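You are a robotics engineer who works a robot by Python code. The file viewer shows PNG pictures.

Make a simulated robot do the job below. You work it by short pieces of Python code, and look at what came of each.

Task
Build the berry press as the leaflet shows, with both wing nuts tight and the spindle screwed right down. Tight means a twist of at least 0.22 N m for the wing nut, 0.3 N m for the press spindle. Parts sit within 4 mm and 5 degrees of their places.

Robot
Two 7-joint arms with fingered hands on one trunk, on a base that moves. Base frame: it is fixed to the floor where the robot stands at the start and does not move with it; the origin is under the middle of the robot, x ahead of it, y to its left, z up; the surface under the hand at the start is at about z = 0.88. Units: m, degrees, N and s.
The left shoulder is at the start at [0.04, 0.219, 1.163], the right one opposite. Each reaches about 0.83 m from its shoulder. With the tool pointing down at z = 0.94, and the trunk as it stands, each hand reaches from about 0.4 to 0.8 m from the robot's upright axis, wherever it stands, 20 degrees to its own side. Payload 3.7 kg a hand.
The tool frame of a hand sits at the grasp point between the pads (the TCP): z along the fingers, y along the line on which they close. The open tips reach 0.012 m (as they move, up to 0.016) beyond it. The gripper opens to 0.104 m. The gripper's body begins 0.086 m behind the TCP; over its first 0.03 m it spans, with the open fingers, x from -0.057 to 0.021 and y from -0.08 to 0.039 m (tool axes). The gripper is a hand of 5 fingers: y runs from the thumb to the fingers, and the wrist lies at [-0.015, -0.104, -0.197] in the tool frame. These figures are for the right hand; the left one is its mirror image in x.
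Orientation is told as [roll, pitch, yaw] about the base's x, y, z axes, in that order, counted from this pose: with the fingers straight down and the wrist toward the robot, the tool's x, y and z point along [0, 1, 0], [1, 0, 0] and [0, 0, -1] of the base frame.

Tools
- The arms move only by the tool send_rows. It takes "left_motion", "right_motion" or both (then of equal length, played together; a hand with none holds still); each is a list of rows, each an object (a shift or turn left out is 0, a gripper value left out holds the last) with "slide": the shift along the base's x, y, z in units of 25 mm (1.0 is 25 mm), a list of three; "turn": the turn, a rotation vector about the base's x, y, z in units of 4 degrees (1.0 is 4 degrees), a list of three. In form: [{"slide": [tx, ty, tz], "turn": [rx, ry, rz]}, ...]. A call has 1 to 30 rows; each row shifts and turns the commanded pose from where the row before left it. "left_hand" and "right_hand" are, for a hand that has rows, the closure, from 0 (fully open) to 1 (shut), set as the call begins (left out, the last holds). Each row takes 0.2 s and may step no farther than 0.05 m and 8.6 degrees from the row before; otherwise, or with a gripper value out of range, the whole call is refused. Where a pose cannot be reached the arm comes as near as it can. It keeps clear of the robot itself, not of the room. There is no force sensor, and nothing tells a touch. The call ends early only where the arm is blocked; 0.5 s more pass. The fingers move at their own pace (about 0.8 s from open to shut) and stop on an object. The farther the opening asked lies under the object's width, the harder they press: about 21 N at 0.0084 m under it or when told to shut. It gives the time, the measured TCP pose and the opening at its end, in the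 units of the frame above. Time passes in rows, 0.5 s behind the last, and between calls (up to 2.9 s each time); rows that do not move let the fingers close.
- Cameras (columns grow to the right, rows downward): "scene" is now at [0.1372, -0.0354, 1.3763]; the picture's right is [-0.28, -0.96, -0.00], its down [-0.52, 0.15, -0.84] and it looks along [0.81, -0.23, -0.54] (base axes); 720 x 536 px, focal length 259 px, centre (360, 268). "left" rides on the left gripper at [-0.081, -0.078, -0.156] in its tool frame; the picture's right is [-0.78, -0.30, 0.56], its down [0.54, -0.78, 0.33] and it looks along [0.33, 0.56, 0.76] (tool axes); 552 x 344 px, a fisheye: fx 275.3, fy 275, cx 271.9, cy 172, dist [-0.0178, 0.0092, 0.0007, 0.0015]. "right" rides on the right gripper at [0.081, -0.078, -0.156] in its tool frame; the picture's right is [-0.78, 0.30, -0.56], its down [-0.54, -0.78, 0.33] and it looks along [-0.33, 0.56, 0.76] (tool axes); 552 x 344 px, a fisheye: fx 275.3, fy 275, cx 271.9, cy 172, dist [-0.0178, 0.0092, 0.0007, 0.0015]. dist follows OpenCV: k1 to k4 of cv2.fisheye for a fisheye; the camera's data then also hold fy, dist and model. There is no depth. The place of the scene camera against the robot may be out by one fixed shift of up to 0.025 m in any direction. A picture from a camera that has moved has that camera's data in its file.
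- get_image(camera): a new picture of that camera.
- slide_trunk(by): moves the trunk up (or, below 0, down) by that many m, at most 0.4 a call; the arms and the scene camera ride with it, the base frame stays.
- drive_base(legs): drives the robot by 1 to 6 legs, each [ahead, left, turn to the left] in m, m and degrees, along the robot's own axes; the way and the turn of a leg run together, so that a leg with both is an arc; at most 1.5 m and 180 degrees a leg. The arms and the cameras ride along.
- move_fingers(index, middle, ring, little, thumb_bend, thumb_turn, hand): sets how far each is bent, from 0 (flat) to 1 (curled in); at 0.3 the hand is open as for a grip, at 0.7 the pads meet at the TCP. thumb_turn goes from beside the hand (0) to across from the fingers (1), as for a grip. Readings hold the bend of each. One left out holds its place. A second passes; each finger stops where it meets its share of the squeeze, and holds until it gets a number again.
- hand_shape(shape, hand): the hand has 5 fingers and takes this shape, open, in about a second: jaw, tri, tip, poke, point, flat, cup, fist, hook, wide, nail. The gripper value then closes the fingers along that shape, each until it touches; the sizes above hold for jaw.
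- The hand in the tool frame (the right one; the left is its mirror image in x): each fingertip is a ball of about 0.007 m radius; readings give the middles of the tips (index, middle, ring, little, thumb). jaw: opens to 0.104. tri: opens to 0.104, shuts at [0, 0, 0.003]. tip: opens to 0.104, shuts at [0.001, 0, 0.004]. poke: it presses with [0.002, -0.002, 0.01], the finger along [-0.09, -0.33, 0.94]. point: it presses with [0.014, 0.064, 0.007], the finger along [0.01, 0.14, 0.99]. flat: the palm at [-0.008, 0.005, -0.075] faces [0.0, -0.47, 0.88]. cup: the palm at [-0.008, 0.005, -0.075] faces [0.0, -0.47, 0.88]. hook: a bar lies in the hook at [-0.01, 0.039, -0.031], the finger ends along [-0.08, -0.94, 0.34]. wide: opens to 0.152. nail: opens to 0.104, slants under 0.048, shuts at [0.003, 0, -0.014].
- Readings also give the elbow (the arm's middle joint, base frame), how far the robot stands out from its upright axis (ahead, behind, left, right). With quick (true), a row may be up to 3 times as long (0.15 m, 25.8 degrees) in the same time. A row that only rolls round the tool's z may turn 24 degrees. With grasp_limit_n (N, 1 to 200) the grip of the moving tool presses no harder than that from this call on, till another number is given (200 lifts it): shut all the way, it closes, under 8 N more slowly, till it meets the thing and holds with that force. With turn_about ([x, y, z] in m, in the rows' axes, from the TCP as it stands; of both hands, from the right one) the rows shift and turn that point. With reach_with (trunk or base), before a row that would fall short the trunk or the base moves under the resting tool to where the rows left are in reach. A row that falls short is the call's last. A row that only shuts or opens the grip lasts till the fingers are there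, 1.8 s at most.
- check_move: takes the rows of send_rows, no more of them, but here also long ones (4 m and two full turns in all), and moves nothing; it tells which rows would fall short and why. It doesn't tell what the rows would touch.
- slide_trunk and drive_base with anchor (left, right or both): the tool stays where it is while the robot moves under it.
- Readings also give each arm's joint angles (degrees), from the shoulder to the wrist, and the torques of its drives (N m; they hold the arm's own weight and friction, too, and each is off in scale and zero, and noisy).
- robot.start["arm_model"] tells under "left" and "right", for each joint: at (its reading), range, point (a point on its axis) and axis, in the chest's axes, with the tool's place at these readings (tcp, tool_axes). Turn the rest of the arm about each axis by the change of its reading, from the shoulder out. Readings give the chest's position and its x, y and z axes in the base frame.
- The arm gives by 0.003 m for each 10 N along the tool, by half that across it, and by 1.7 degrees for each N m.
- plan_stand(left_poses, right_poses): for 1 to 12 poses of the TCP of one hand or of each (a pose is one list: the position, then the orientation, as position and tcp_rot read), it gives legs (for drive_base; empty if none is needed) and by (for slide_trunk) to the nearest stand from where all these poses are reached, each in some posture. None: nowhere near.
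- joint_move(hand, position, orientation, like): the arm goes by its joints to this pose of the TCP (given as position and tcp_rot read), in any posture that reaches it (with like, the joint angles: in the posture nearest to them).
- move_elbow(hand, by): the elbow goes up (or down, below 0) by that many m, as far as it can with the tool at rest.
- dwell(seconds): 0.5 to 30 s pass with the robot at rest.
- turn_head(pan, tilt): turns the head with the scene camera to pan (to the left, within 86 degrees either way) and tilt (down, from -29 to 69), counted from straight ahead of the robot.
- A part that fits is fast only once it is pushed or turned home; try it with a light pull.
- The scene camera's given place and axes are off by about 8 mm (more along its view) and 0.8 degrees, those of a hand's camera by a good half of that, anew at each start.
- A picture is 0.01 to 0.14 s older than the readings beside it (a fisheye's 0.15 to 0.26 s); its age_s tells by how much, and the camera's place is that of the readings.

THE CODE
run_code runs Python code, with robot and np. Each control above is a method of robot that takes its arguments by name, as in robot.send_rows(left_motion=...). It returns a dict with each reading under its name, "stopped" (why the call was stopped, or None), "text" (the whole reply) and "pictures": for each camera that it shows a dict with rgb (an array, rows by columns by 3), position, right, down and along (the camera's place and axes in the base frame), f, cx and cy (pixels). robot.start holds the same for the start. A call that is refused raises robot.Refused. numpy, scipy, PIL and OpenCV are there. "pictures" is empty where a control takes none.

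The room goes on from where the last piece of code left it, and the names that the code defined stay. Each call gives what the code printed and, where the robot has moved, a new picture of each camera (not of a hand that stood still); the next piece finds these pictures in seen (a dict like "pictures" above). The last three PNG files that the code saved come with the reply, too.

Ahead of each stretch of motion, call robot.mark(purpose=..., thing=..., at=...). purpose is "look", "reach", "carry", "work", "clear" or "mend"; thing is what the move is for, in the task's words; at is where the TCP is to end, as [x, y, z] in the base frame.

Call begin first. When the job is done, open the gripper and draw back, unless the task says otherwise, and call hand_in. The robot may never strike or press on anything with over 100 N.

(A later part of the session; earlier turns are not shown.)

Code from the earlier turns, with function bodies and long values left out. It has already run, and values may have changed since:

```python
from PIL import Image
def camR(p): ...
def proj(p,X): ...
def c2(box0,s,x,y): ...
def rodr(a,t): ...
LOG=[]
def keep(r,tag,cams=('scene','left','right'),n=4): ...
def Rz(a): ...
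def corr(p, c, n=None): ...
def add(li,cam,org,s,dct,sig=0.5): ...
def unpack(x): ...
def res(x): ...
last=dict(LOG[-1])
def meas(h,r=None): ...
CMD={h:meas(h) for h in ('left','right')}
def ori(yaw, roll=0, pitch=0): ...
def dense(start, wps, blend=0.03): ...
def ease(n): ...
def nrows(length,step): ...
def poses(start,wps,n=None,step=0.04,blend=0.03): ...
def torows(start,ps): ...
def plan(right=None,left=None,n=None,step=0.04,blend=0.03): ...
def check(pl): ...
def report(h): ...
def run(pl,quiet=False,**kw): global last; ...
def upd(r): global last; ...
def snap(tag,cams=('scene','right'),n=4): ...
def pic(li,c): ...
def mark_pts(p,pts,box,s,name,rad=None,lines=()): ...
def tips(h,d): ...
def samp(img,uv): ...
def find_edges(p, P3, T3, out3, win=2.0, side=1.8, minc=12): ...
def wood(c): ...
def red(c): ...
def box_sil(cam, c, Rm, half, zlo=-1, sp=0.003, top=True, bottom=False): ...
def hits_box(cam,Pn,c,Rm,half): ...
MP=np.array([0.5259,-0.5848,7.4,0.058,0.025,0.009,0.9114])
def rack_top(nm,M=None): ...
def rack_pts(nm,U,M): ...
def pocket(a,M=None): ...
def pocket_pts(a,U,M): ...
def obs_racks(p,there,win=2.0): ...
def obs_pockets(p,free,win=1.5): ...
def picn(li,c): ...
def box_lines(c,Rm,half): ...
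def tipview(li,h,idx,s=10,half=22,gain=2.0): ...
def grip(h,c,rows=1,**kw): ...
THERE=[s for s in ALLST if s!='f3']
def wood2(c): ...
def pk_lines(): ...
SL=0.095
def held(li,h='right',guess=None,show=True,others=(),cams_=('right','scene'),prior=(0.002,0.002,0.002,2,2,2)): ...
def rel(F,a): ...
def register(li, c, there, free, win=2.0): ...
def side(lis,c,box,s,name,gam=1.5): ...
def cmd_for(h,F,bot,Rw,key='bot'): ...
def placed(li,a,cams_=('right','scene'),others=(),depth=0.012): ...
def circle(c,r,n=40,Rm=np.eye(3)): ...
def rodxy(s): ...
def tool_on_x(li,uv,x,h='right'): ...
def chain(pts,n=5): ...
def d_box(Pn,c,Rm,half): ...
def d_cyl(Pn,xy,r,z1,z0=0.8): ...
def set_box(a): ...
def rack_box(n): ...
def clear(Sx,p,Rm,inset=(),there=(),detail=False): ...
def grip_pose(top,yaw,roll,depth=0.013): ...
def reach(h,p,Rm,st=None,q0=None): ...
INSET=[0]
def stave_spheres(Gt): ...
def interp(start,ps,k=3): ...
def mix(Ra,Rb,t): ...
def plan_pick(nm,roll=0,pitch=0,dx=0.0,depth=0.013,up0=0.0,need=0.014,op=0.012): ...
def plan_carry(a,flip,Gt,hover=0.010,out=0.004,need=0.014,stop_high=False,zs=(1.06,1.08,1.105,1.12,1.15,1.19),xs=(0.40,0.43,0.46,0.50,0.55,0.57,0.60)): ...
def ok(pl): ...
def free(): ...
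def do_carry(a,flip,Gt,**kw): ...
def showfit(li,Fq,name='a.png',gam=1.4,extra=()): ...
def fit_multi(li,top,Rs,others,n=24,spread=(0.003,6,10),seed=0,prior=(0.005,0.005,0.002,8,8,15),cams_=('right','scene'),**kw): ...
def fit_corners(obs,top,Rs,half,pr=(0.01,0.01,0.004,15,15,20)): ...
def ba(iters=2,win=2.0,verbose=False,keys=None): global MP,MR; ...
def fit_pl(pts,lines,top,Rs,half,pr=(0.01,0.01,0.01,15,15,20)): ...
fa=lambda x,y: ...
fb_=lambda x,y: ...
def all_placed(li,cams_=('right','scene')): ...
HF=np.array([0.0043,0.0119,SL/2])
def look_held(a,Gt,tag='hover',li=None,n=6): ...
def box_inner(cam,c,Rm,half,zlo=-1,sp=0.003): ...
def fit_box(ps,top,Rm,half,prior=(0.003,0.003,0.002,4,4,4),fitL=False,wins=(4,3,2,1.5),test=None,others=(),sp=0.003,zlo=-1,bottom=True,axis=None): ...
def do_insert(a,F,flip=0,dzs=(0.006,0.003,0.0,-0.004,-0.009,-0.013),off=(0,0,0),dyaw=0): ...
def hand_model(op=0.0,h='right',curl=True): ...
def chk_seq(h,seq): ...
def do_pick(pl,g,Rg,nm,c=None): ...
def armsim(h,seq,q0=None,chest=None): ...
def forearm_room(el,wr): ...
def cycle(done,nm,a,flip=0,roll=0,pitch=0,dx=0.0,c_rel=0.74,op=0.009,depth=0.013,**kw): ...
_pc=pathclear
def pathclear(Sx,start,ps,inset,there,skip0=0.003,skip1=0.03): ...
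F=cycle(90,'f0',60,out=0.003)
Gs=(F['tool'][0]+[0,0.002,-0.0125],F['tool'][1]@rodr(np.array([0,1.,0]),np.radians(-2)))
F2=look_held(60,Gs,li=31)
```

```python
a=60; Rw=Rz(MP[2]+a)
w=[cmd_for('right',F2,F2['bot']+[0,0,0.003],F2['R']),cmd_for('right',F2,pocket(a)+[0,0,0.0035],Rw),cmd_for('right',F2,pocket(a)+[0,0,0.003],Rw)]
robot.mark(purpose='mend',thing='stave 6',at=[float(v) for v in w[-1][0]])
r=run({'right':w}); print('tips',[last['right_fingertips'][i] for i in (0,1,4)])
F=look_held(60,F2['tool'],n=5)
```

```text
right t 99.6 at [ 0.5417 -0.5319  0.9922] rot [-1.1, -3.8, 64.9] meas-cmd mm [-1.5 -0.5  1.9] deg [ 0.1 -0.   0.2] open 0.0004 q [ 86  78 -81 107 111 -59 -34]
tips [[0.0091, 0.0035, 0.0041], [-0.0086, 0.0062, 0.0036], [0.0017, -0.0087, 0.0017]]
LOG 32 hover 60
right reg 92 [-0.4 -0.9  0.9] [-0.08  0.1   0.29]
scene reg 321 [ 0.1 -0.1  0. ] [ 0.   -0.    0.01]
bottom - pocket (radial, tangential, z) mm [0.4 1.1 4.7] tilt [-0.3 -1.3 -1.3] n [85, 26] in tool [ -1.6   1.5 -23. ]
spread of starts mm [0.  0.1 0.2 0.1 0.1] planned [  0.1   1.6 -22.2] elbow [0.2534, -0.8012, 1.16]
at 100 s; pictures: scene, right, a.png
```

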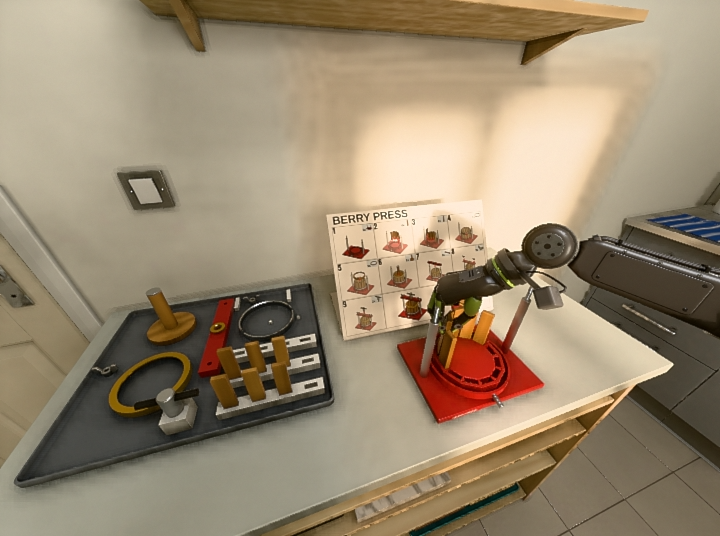

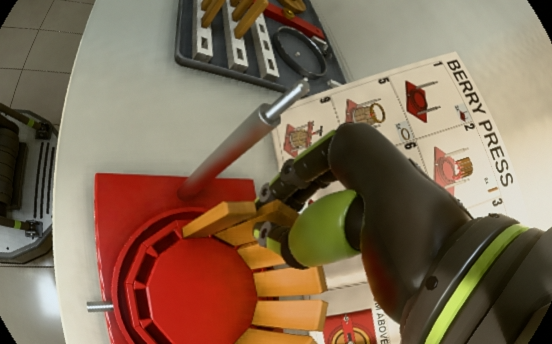

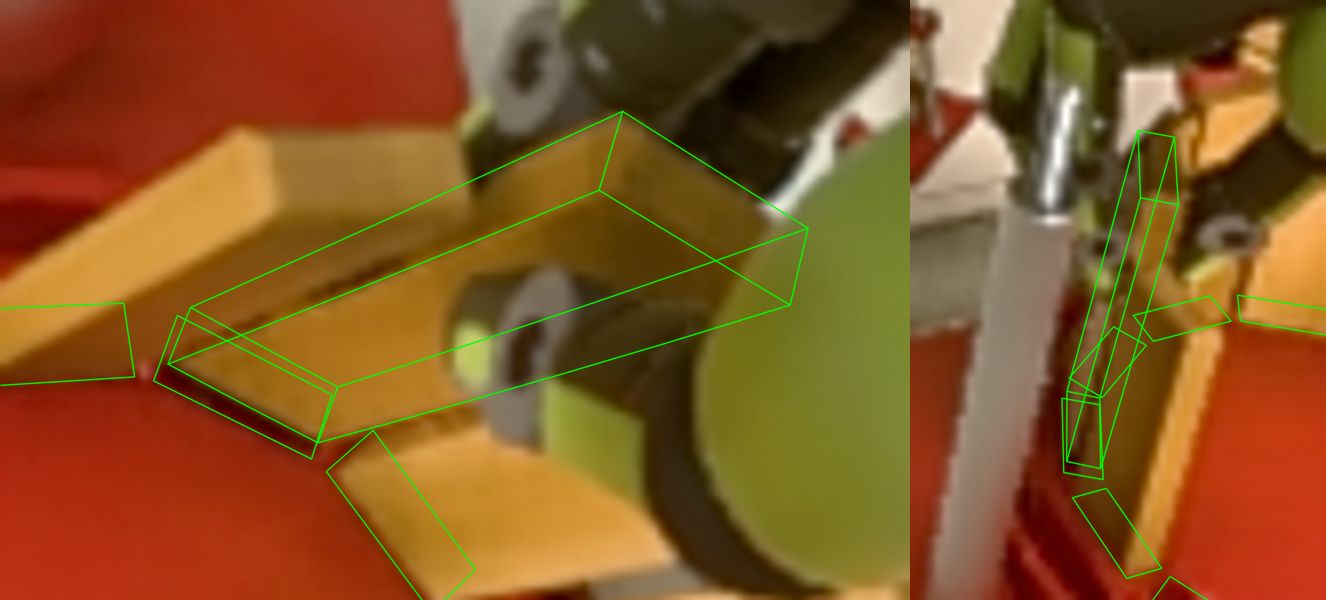

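```python
Fx=do_insert(60,F,dzs=(0.003,0.0005,-0.002,-0.006,-0.010,-0.013),off=(-0.0004,0.0002,0))
```

```text
hand clearance {'rod': np.float64(19.9), 'set': np.float64(1.2), 'rack': 1000, 'leaf': np.float64(120.1)}
right t 101.1 at [ 0.5456 -0.5322  0.9749] rot [-0.9, -2.7, 65.9] meas-cmd mm [ 0.9 -1.   2.3] deg [ 0.3 -0.2 -0.1] open 0.0019 q [ 84  76 -82 106 110 -58 -36]
tips [[0.0091, 0.0035, 0.0041], [-0.0089, 0.0048, 0.0026], [-0.0016, -0.0094, 0.0019]] tq [8.21, 1.61, 6.1, 0.59, 0.22, 0.37, -0.01]
LOG 33 in 60
right reg 78 [-0.1  0.6  0. ] [-0.03 -0.01 -0.02]
scene reg 319 [ 0.  -0.1 -0.1] [ 0.01 -0.01  0.01]
pocket 60 top z 1.0027 bottom - pocket (radial, tangential, z) mm [ 1.2 -0.3 -7.8] tilt [ 0.4 -1.7  0.4] n [26, 18] in tool
at 102 s; pictures: scene, right, a.png
```

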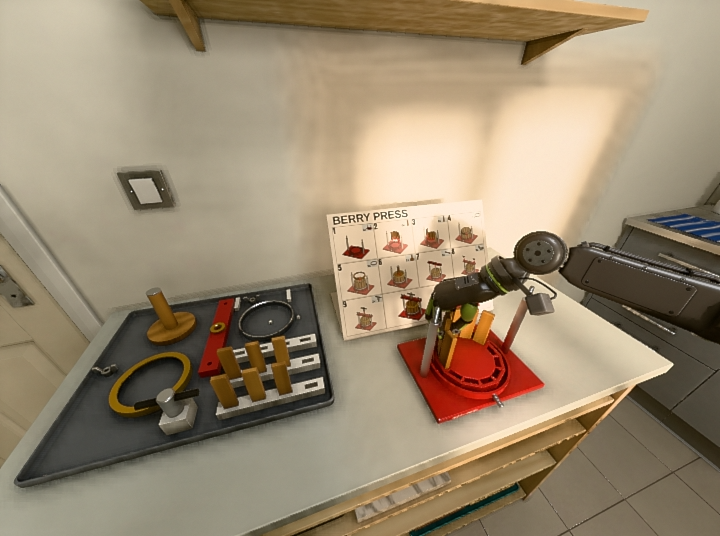

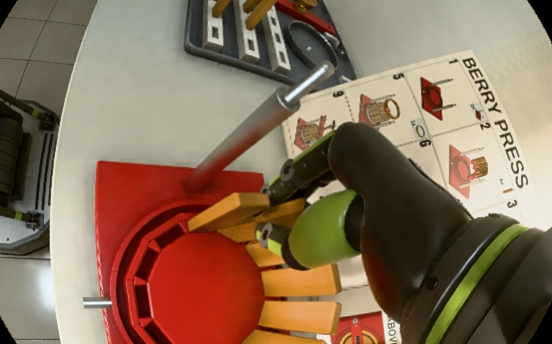

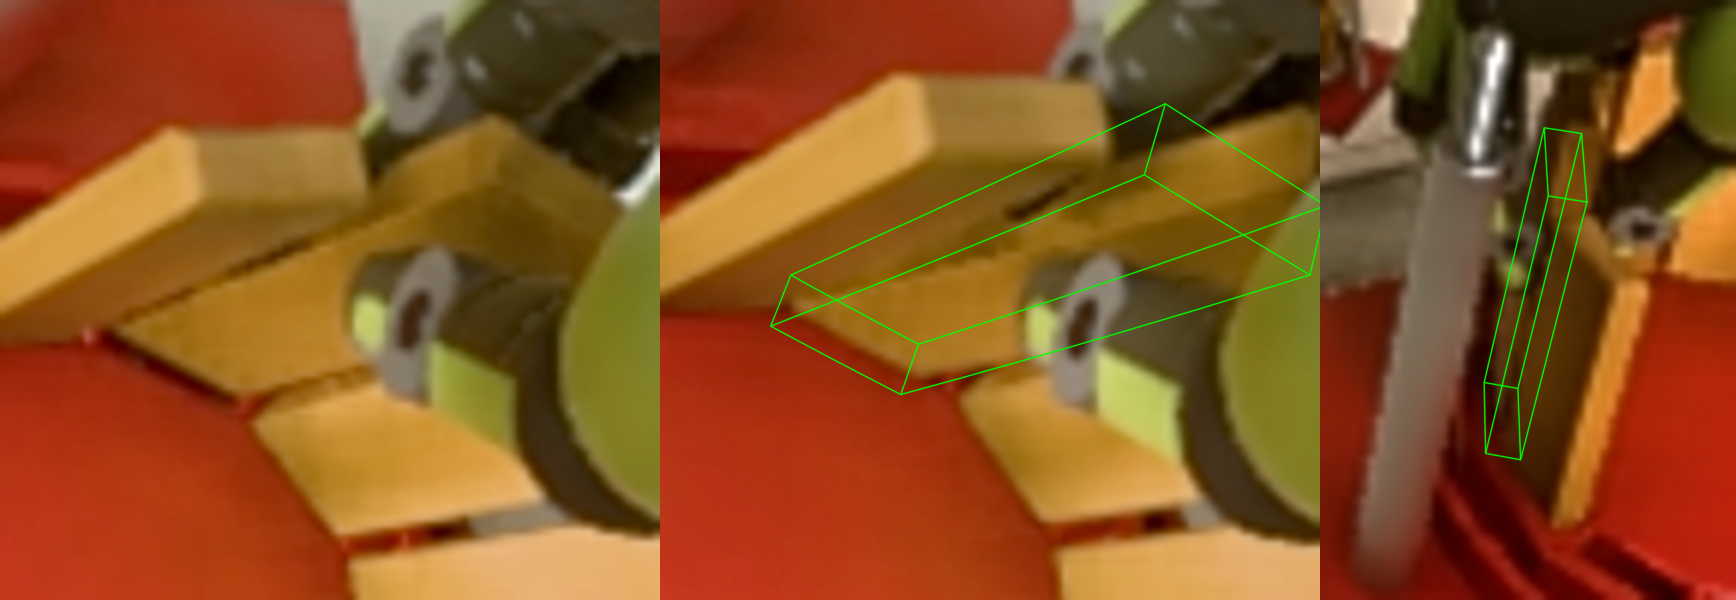

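```python
Gs=(F['tool'][0]+[-0.001,-0.002,-0.012],F['tool'][1]@rodr(np.array([0,1.,0]),np.radians(-2)))
F2=look_held(60,Gs,li=33,n=5)
ims=[]
for li in (32,33):
    p=dict(picn(li,'right')); p['rgb']=(255*(p['rgb']/255.)**(1/1.2)).astype(np.uint8); u,v=np.round(proj(p,pocket(75))[0]).astype(int)
    ims.append(np.vstack([mark_pts(p,[],(u-30,v-17,u+34,v+23),14,None,lines=ln) for ln in ([],pk_lines())]))
Image.fromarray(np.hstack(ims)).save('b.png')
```

```text
bottom - pocket (radial, tangential, z) mm [-0.5  3.2 -0.8] tilt [ 4.4 -1.7  1.2] n [77, 24] in tool [ -3.8  -1.1 -34.7]
spread of starts mm [ 0.   0.   0.1  9.6 10.2] planned [ -2.6  -0.5 -35. ] elbow [0.2594, -0.7963, 1.1547]
at 102 s; pictures: a.png, b.png
```

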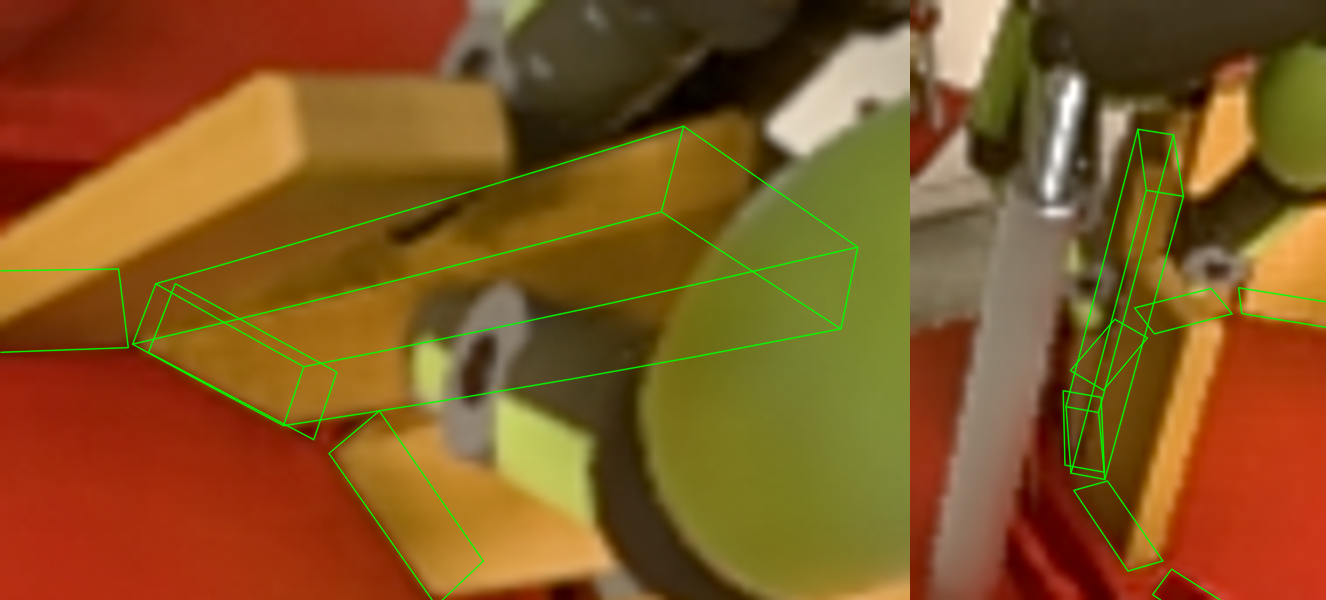

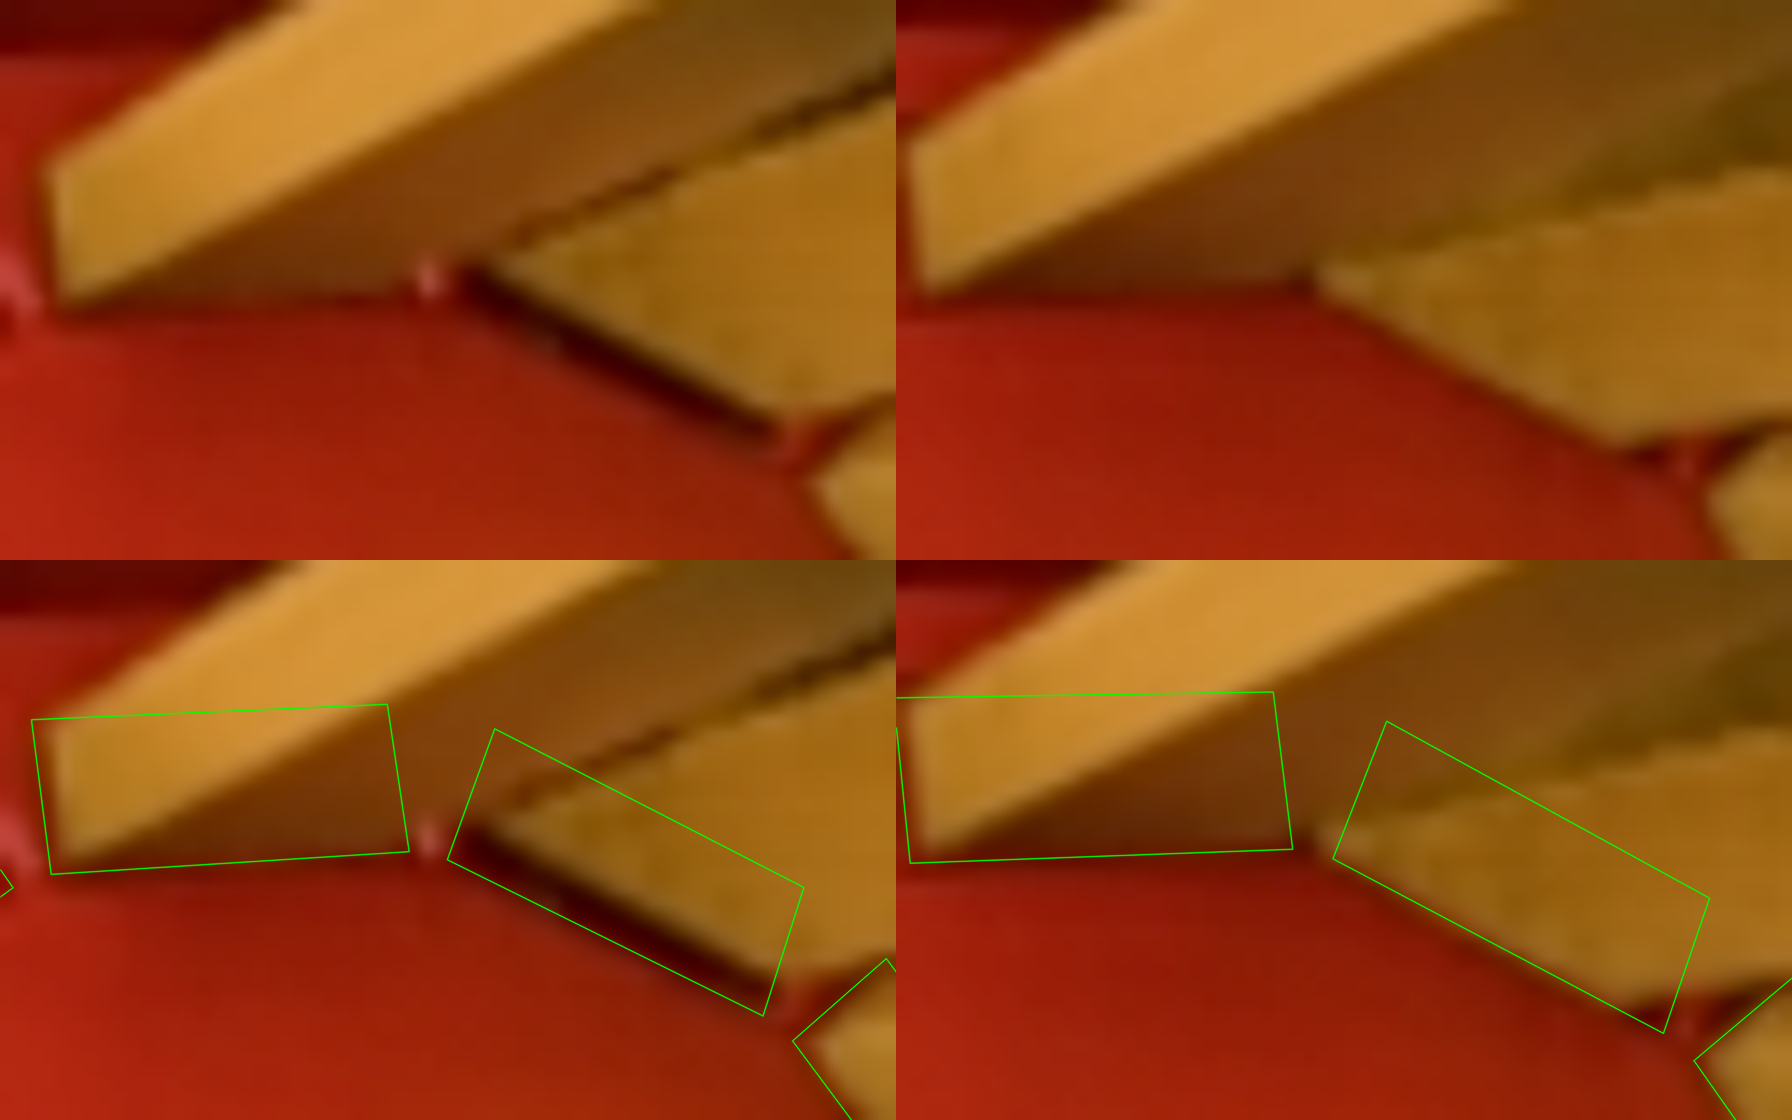

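```python
p=picn(33,'right'); u,v=np.round(proj(p,pocket(75))[0]).astype(int); o1=(u-30,v-17)
u2,v2=np.round(proj(p,F2['c']+[0,0,0.003])[0]).astype(int); o2=(u2-65,v2-43)
pts=[(p,(-1,1,-1),c2(o1,14,1312-896,285)),(p,(-1,-1,-1),c2(o1,14,1617-896,452)),(p,(1,1,1),c2(o2,7,752,108))]
lns=[(p,(-1,1),c2(o1,14,1750-896,172)),(p,(-1,-1),c2(o1,14,1780-896,425)),(p,(1,1),c2(o2,7,600,152)),(p,(-1,1),c2(o2,7,700,205))]
ims=[]
for dz in (0.0,):
    Fm=fit_pl(pts,lns,pocket(60)+[0,0,SL+dz],Rz(MP[2]+60),HF,pr=(0.02,0.02,0.001,15,15,10)); rel(Fm,60); pp,Rt=meas('right'); print(Rt.T@(Fm['top']-pp),Fm['sd'])
showfit(33,Fm,extra=pk_lines()+box_lines(*set_box(30)))
print(clear(hand_model(0),*meas('right'),INSET,(),True))
```

```text
res [ 0.7 -0.4 -1.  -0.2 -0.2  0.3 -1.   0.7 -1.6  1.7]
bottom - pocket (radial, tangential, z) mm [-1.3  3.5  1.8] tilt [7.5 1.  1. ] n [0] in tool 
[-0.0085  0.0029 -0.0365] [0.001  0.0005 0.0009 0.006  0.0063 0.0158]
{'rod': np.float64(21.7), 'set': np.float64(3.3), 'rack': 1000, 'leaf': np.float64(120.6)}
at 102 s; pictures: a.png
```

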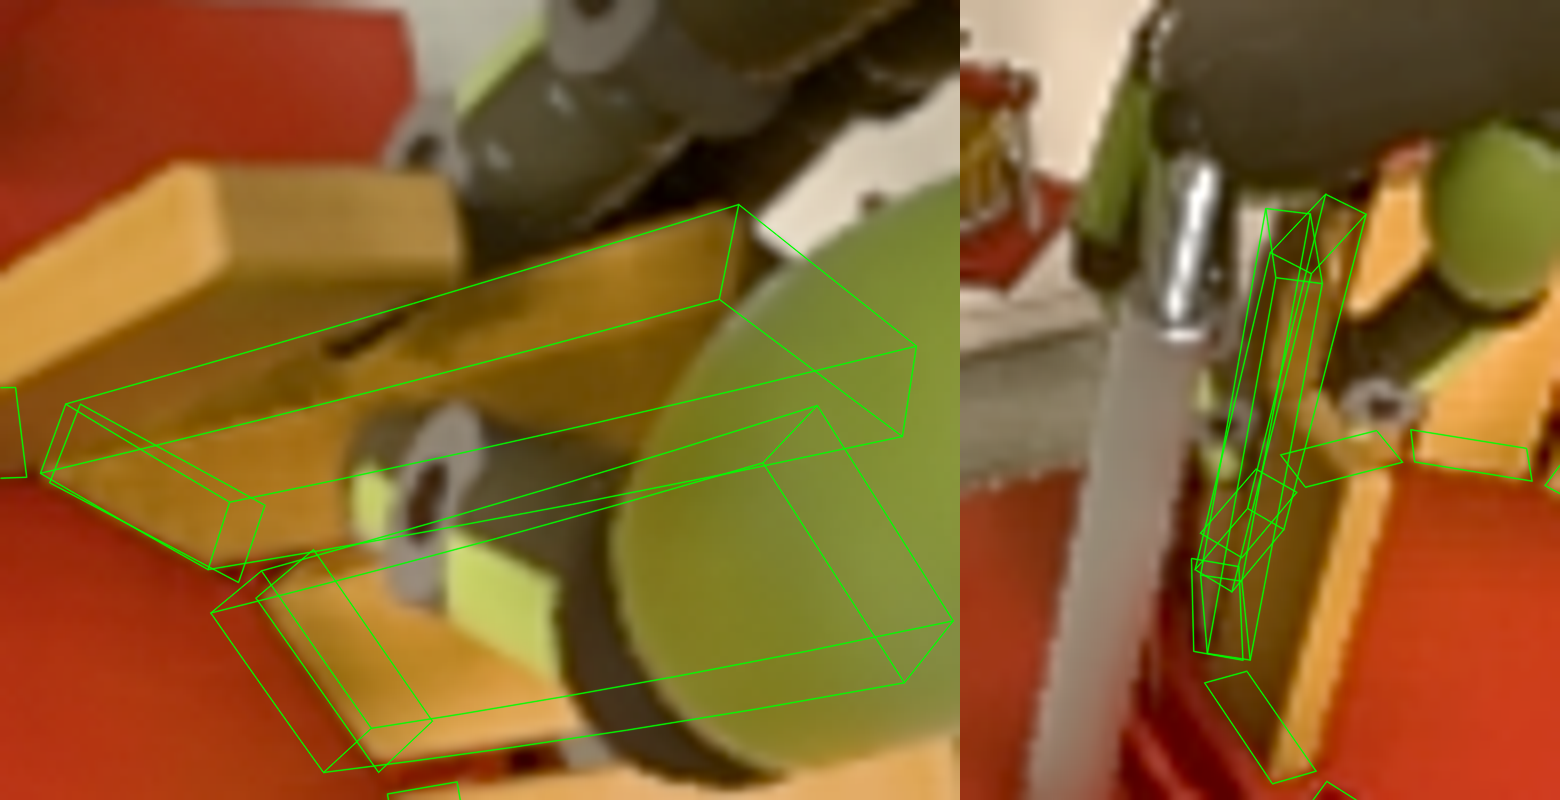

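```python
Fm['cmd']=CMD['right']; a=60; Rw=Rz(MP[2]+a); Rp=Rw
b0=Fm['bot']; b1=pocket(a)+Rp@[-0.0003,0,0.003]
w=[cmd_for('right',Fm,b0+[0,0,0.0025],Fm['R']),cmd_for('right',Fm,(b0+b1)/2+[0,0,0.002],mix(Fm['R'],Rw,0.5)),cmd_for('right',Fm,b1+[0,0,0.001],Rw),cmd_for('right',Fm,b1,Rw)]
print([clear(hand_model(0),*q,INSET,(),True) for q in w[1:]])
pp,Rt=meas('right'); Gs=(Rt.T@(Fm['top']-pp),Rt.T@Fm['R'])
robot.mark(purpose='mend',thing='stave 6',at=[float(v) for v in w[-1][0]])
r=run({'right':w}); print('tips',[last['right_fingertips'][i] for i in (0,1,4)])
F=look_held(60,Gs,n=5)
def foot(li,a,name='b.png',F=None):
    p=dict(picn(li,'right')); p['rgb']=(255*(p['rgb']/255.)**(1/1.2)).astype(np.uint8); u,v=np.round(proj(p,pocket(a))[0]).astype(int)
    Image.fromarray(np.hstack([mark_pts(p,[],(u-24,v-20,u+28,v+20),14,None,lines=ln) for ln in ([],pk_lines()+(box_lines(F['c'],F['R'],F['half']) if F else []))])).save(name); print('origin',(u-24,v-20))
foot(len(LOG)-1,60)
```

```text
[{'rod': np.float64(14.0), 'set': np.float64(4.4), 'rack': 1000, 'leaf': np.float64(124.5)}, {'rod': np.float64(7.5), 'set': np.float64(3.2), 'rack': 1000, 'leaf': np.float64(125.8)}, {'rod': np.float64(7.3), 'set': np.float64(3.2), 'rack': 1000, 'leaf': np.float64(125.3)}]
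right t 102.7 at [ 0.5428 -0.53    0.9743] rot [-8.2, -3.8, 65.4] meas-cmd mm [ 1.6 -0.3  0.5] deg [0.2 0.  0. ] open 0.0021 q [ 84  80 -82 113 102 -52 -32]
tips [[0.0091, 0.0035, 0.0041], [-0.0089, 0.0048, 0.0026], [-0.0016, -0.0094, 0.0019]]
LOG 34 hover 60
right reg 70 [-0.6 -0.5  0.1] [-0.03 -0.    0.11]
scene reg 321 [ 0. -0.  0.] [-0.   -0.01  0.01]
bottom - pocket (radial, tangential, z) mm [-1.9  0.4  0.5] tilt [0.  1.8 1. ] n [75, 26] in tool [ -7.3   3.1 -36. ]
spread of starts mm [ 0.   0.3  0.6  0.7 12.1] planned [ -8.5   2.9 -36.5] elbow [0.2464, -0.8046, 1.1581]
origin (np.int64(203), np.int64(213))
at 103 s; pictures: scene, right, a.png, b.png
```

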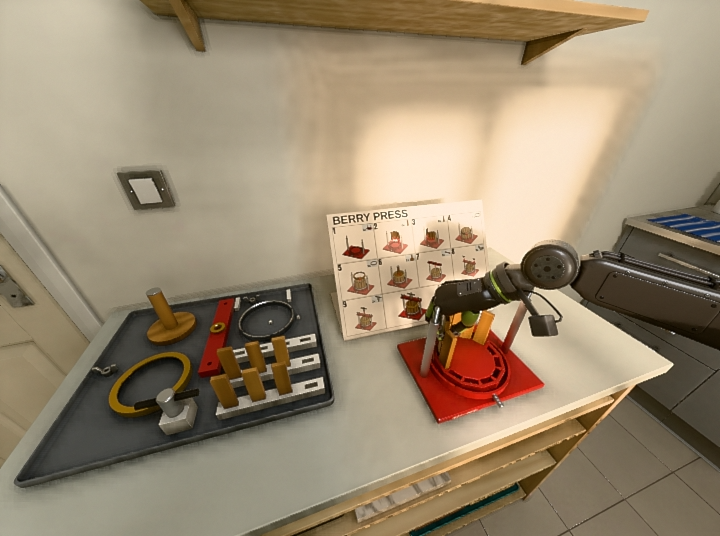

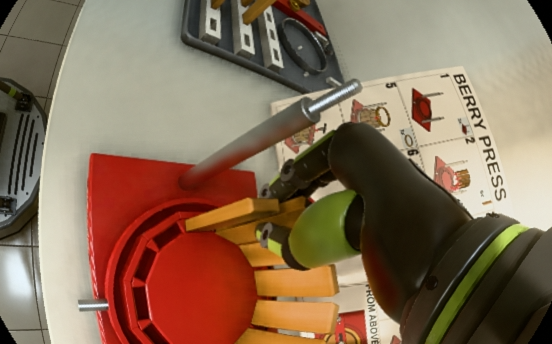

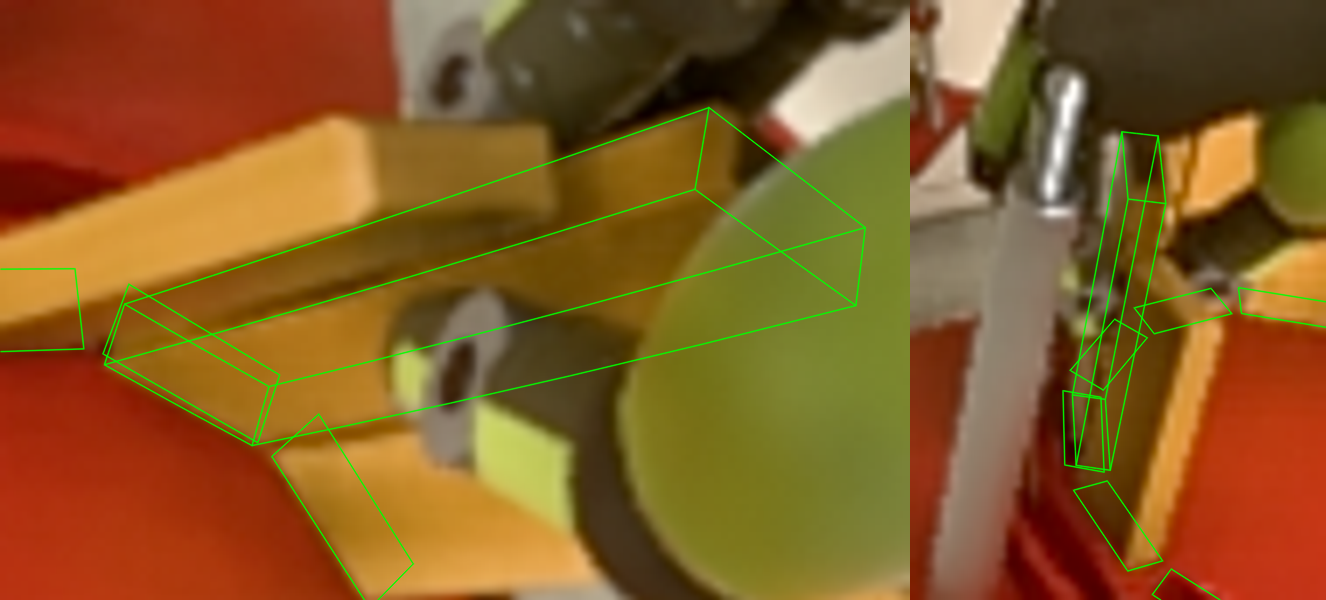

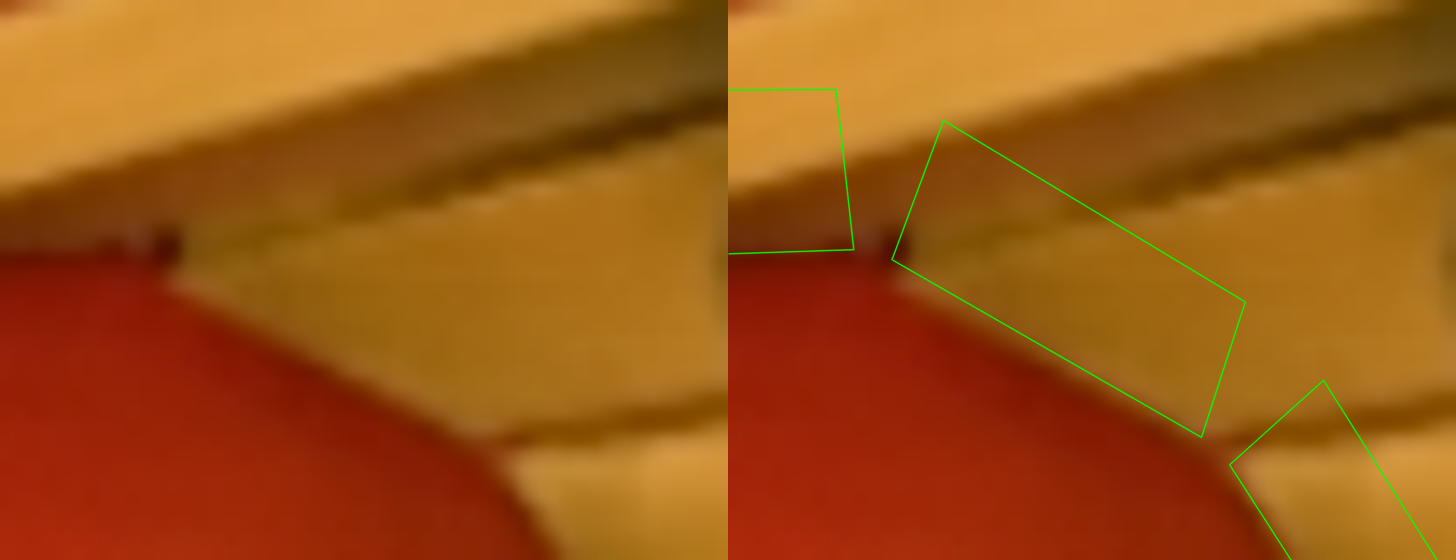

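```python
a=60; Rp=Rz(MP[2]+a); Rw=mix(F['R'],Rp,0.6)
w=[cmd_for('right',F,pocket(a)+Rp@[dr,dt,dz],Rw) for dr,dt,dz in ((-0.0008,0.0002,0.0017),(0.0003,-0.0001,0.0015),(0.0003,-0.0001,0.0003),(0.0002,0,-0.0012),(0,0,-0.003),(0,0,-0.0055))]
print(clear(hand_model(0),*w[-1],INSET,(),True))
robot.mark(purpose='mend',thing='stave 6',at=[float(v) for v in w[-1][0]])
r=run({'right':w}); print('tips',[last['right_fingertips'][i] for i in (0,1,4)])
snap('in 60'); li=len(LOG)-1
for c in ('right','scene'): register(li,c,THERE,[b for b in free() if b!=a])
foot(li,60); side([li-1,li],'right',(205,180,325,280),7,'a.png',1.3)
```

```text
{'rod': np.float64(7.6), 'set': np.float64(-0.8), 'rack': 1000, 'leaf': np.float64(121.8)}
right t 104.2 at [ 0.543  -0.5286  0.9702] rot [-8.5, -4.9, 65.1] meas-cmd mm [1.  0.5 2.4] deg [ 0.  -0.3  0.3] open 0.0004 q [ 82  81 -82 114 102 -49 -33]
tips [[0.0091, 0.0035, 0.0041], [-0.0092, 0.0054, 0.0031], [0.0005, -0.0091, 0.0021]]
LOG 35 in 60
right reg 67 [ 0.9 -0.1  0.5] [ 0.05  0.06 -0.05]
scene reg 322 [ 0. -0.  0.] [-0.   -0.01  0.02]
origin (np.int64(206), np.int64(213))
at 104 s; pictures: scene, right, b.png, a.png
```

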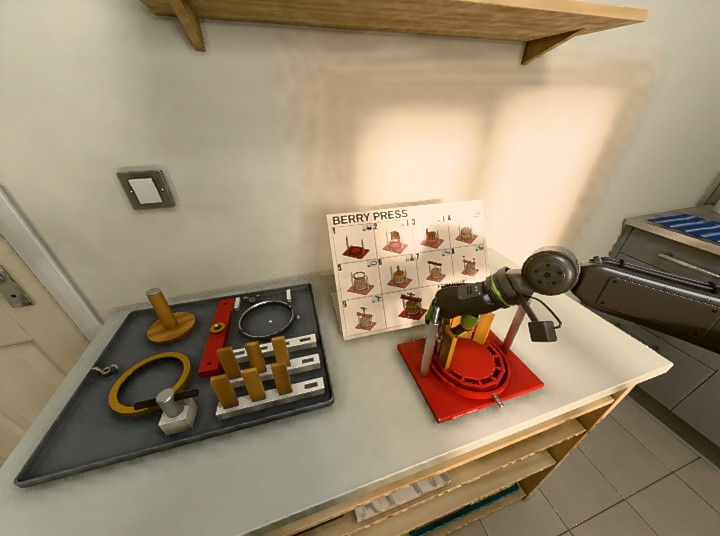

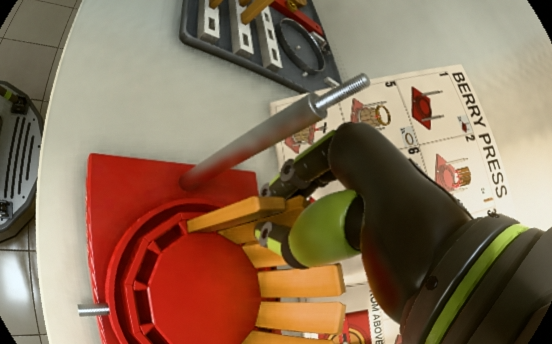

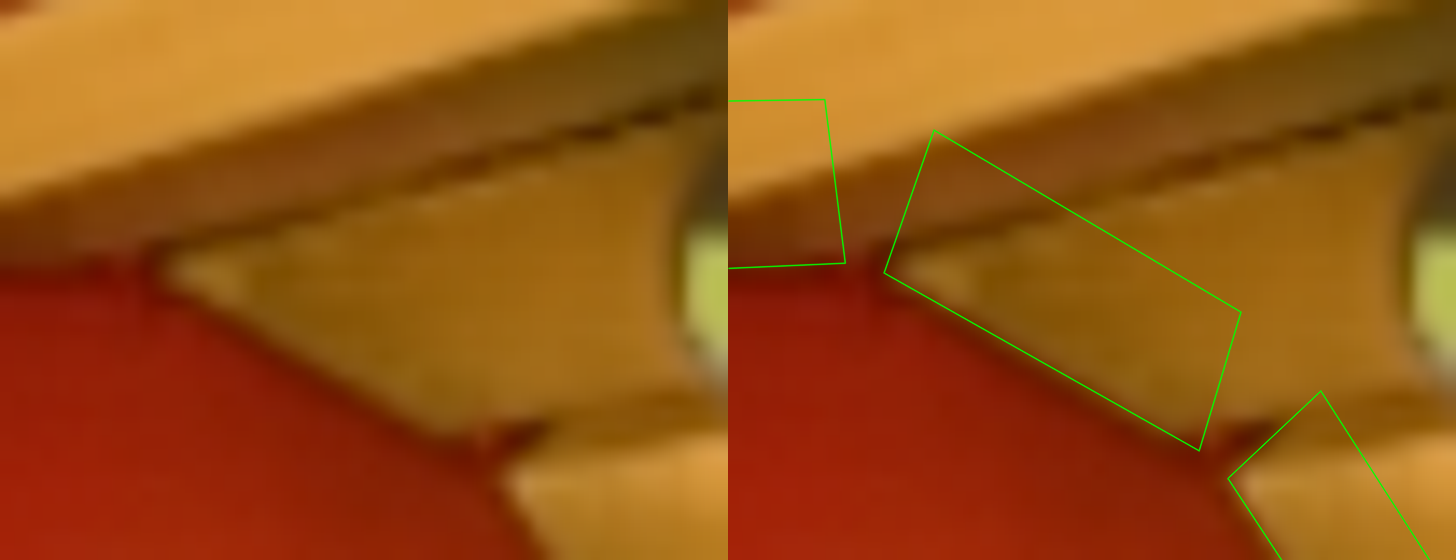

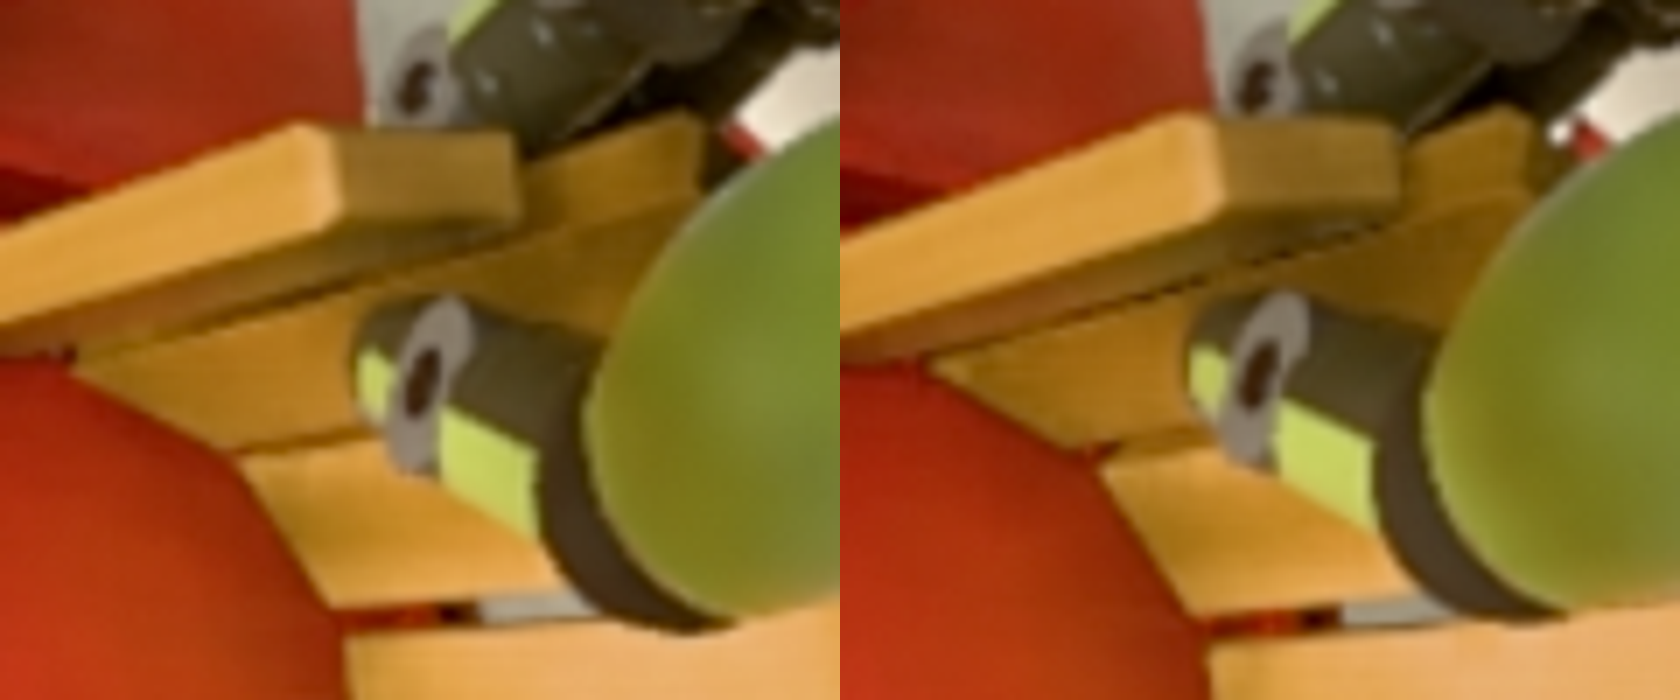

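```python
INSET.append(60)
p0,Rc=CMD['right']; Rn=ori(MP[2]+58,2,-3)
robot.mark(purpose='clear',thing='stave 6',at=[float(v) for v in p0+[0.003,0,0.085]])
ps=[(p0+[0,0,0.001],Rc),(p0+[0,0,0.003],Rc)]; ps+=poses(ps[-1],[(p0+[0.002,-0.001,0.04],Rn),(p0+[0.004,-0.001,0.085],Rn)],step=0.028,blend=0.01)
print([clear(hand_model(0.008),*q,INSET,(),True) for q in ps])
r=run({'right':ps},right_hand=0.76)
snap('released 60'); li=len(LOG)-1
for c in ('right','scene'): register(li,c,THERE,free())
def show_set(li,name='a.png'):
    p=dict(picn(li,'right')); u,v=np.round(proj(p,[MP[0],MP[1],0.96])[0]).astype(int); ln=pk_lines()+sum([box_lines(*set_box(a)) for a in INSET],[])
    a=mark_pts(p,[],(u-85,v-85,u+85,v+65),6,None,lines=ln); b=mark_pts(picn(li,'scene'),[],(420,290,520,390),9,None,lines=ln)
    Image.fromarray(np.hstack([a,b])).save(name)
show_set(li)
```

```text
[{'rod': np.float64(7.6), 'set': np.float64(0.2), 'rack': 1000, 'leaf': np.float64(119.0)}, {'rod': np.float64(7.7), 'set': np.float64(2.1), 'rack': 1000, 'leaf': np.float64(120.0)}, {'rod': np.float64(10.8), 'set': np.float64(3.6), 'rack': 1000, 'leaf': np.float64(122.8)}, {'rod': np.float64(17.2), 'set': np.float64(3.6), 'rack': 1000, 'leaf': np.float64(129.3)}, {'rod': np.float64(23.3), 'set': np.float64(9.0), 'rack': 1000, 'leaf': np.float64(138.4)}, {'rod': np.float64(25.9), 'set': np.float64(27.3), 'rack': 1000, 'leaf': np.float64(147.7)}, {'rod': np.float64(28.1), 'set': np.float64(39.9), 'rack': 1000, 'leaf': np.float64(153.5)}, {'rod': np.float64(29.4), 'set': np.float64(45.2), 'rack': 1000, 'leaf': np.float64(155.9)}]
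right t 106.3 at [ 0.5461 -0.5304  1.0533] rot [-2.2, -3.1, 65.3] meas-cmd mm [ 0.1 -0.3  0.5] deg [ 0.  -0.2 -0.3] open 0.0264 q [ 94  76 -79 105 112 -68 -30]
LOG 36 released 60
right reg 159 [-0.3  0.1  0.8] [-0.04 -0.02  0.01]
scene reg 319 [ 0.  -0.1 -0. ] [ 0.   -0.01  0.01]
at 106 s; pictures: scene, right, a.png
```

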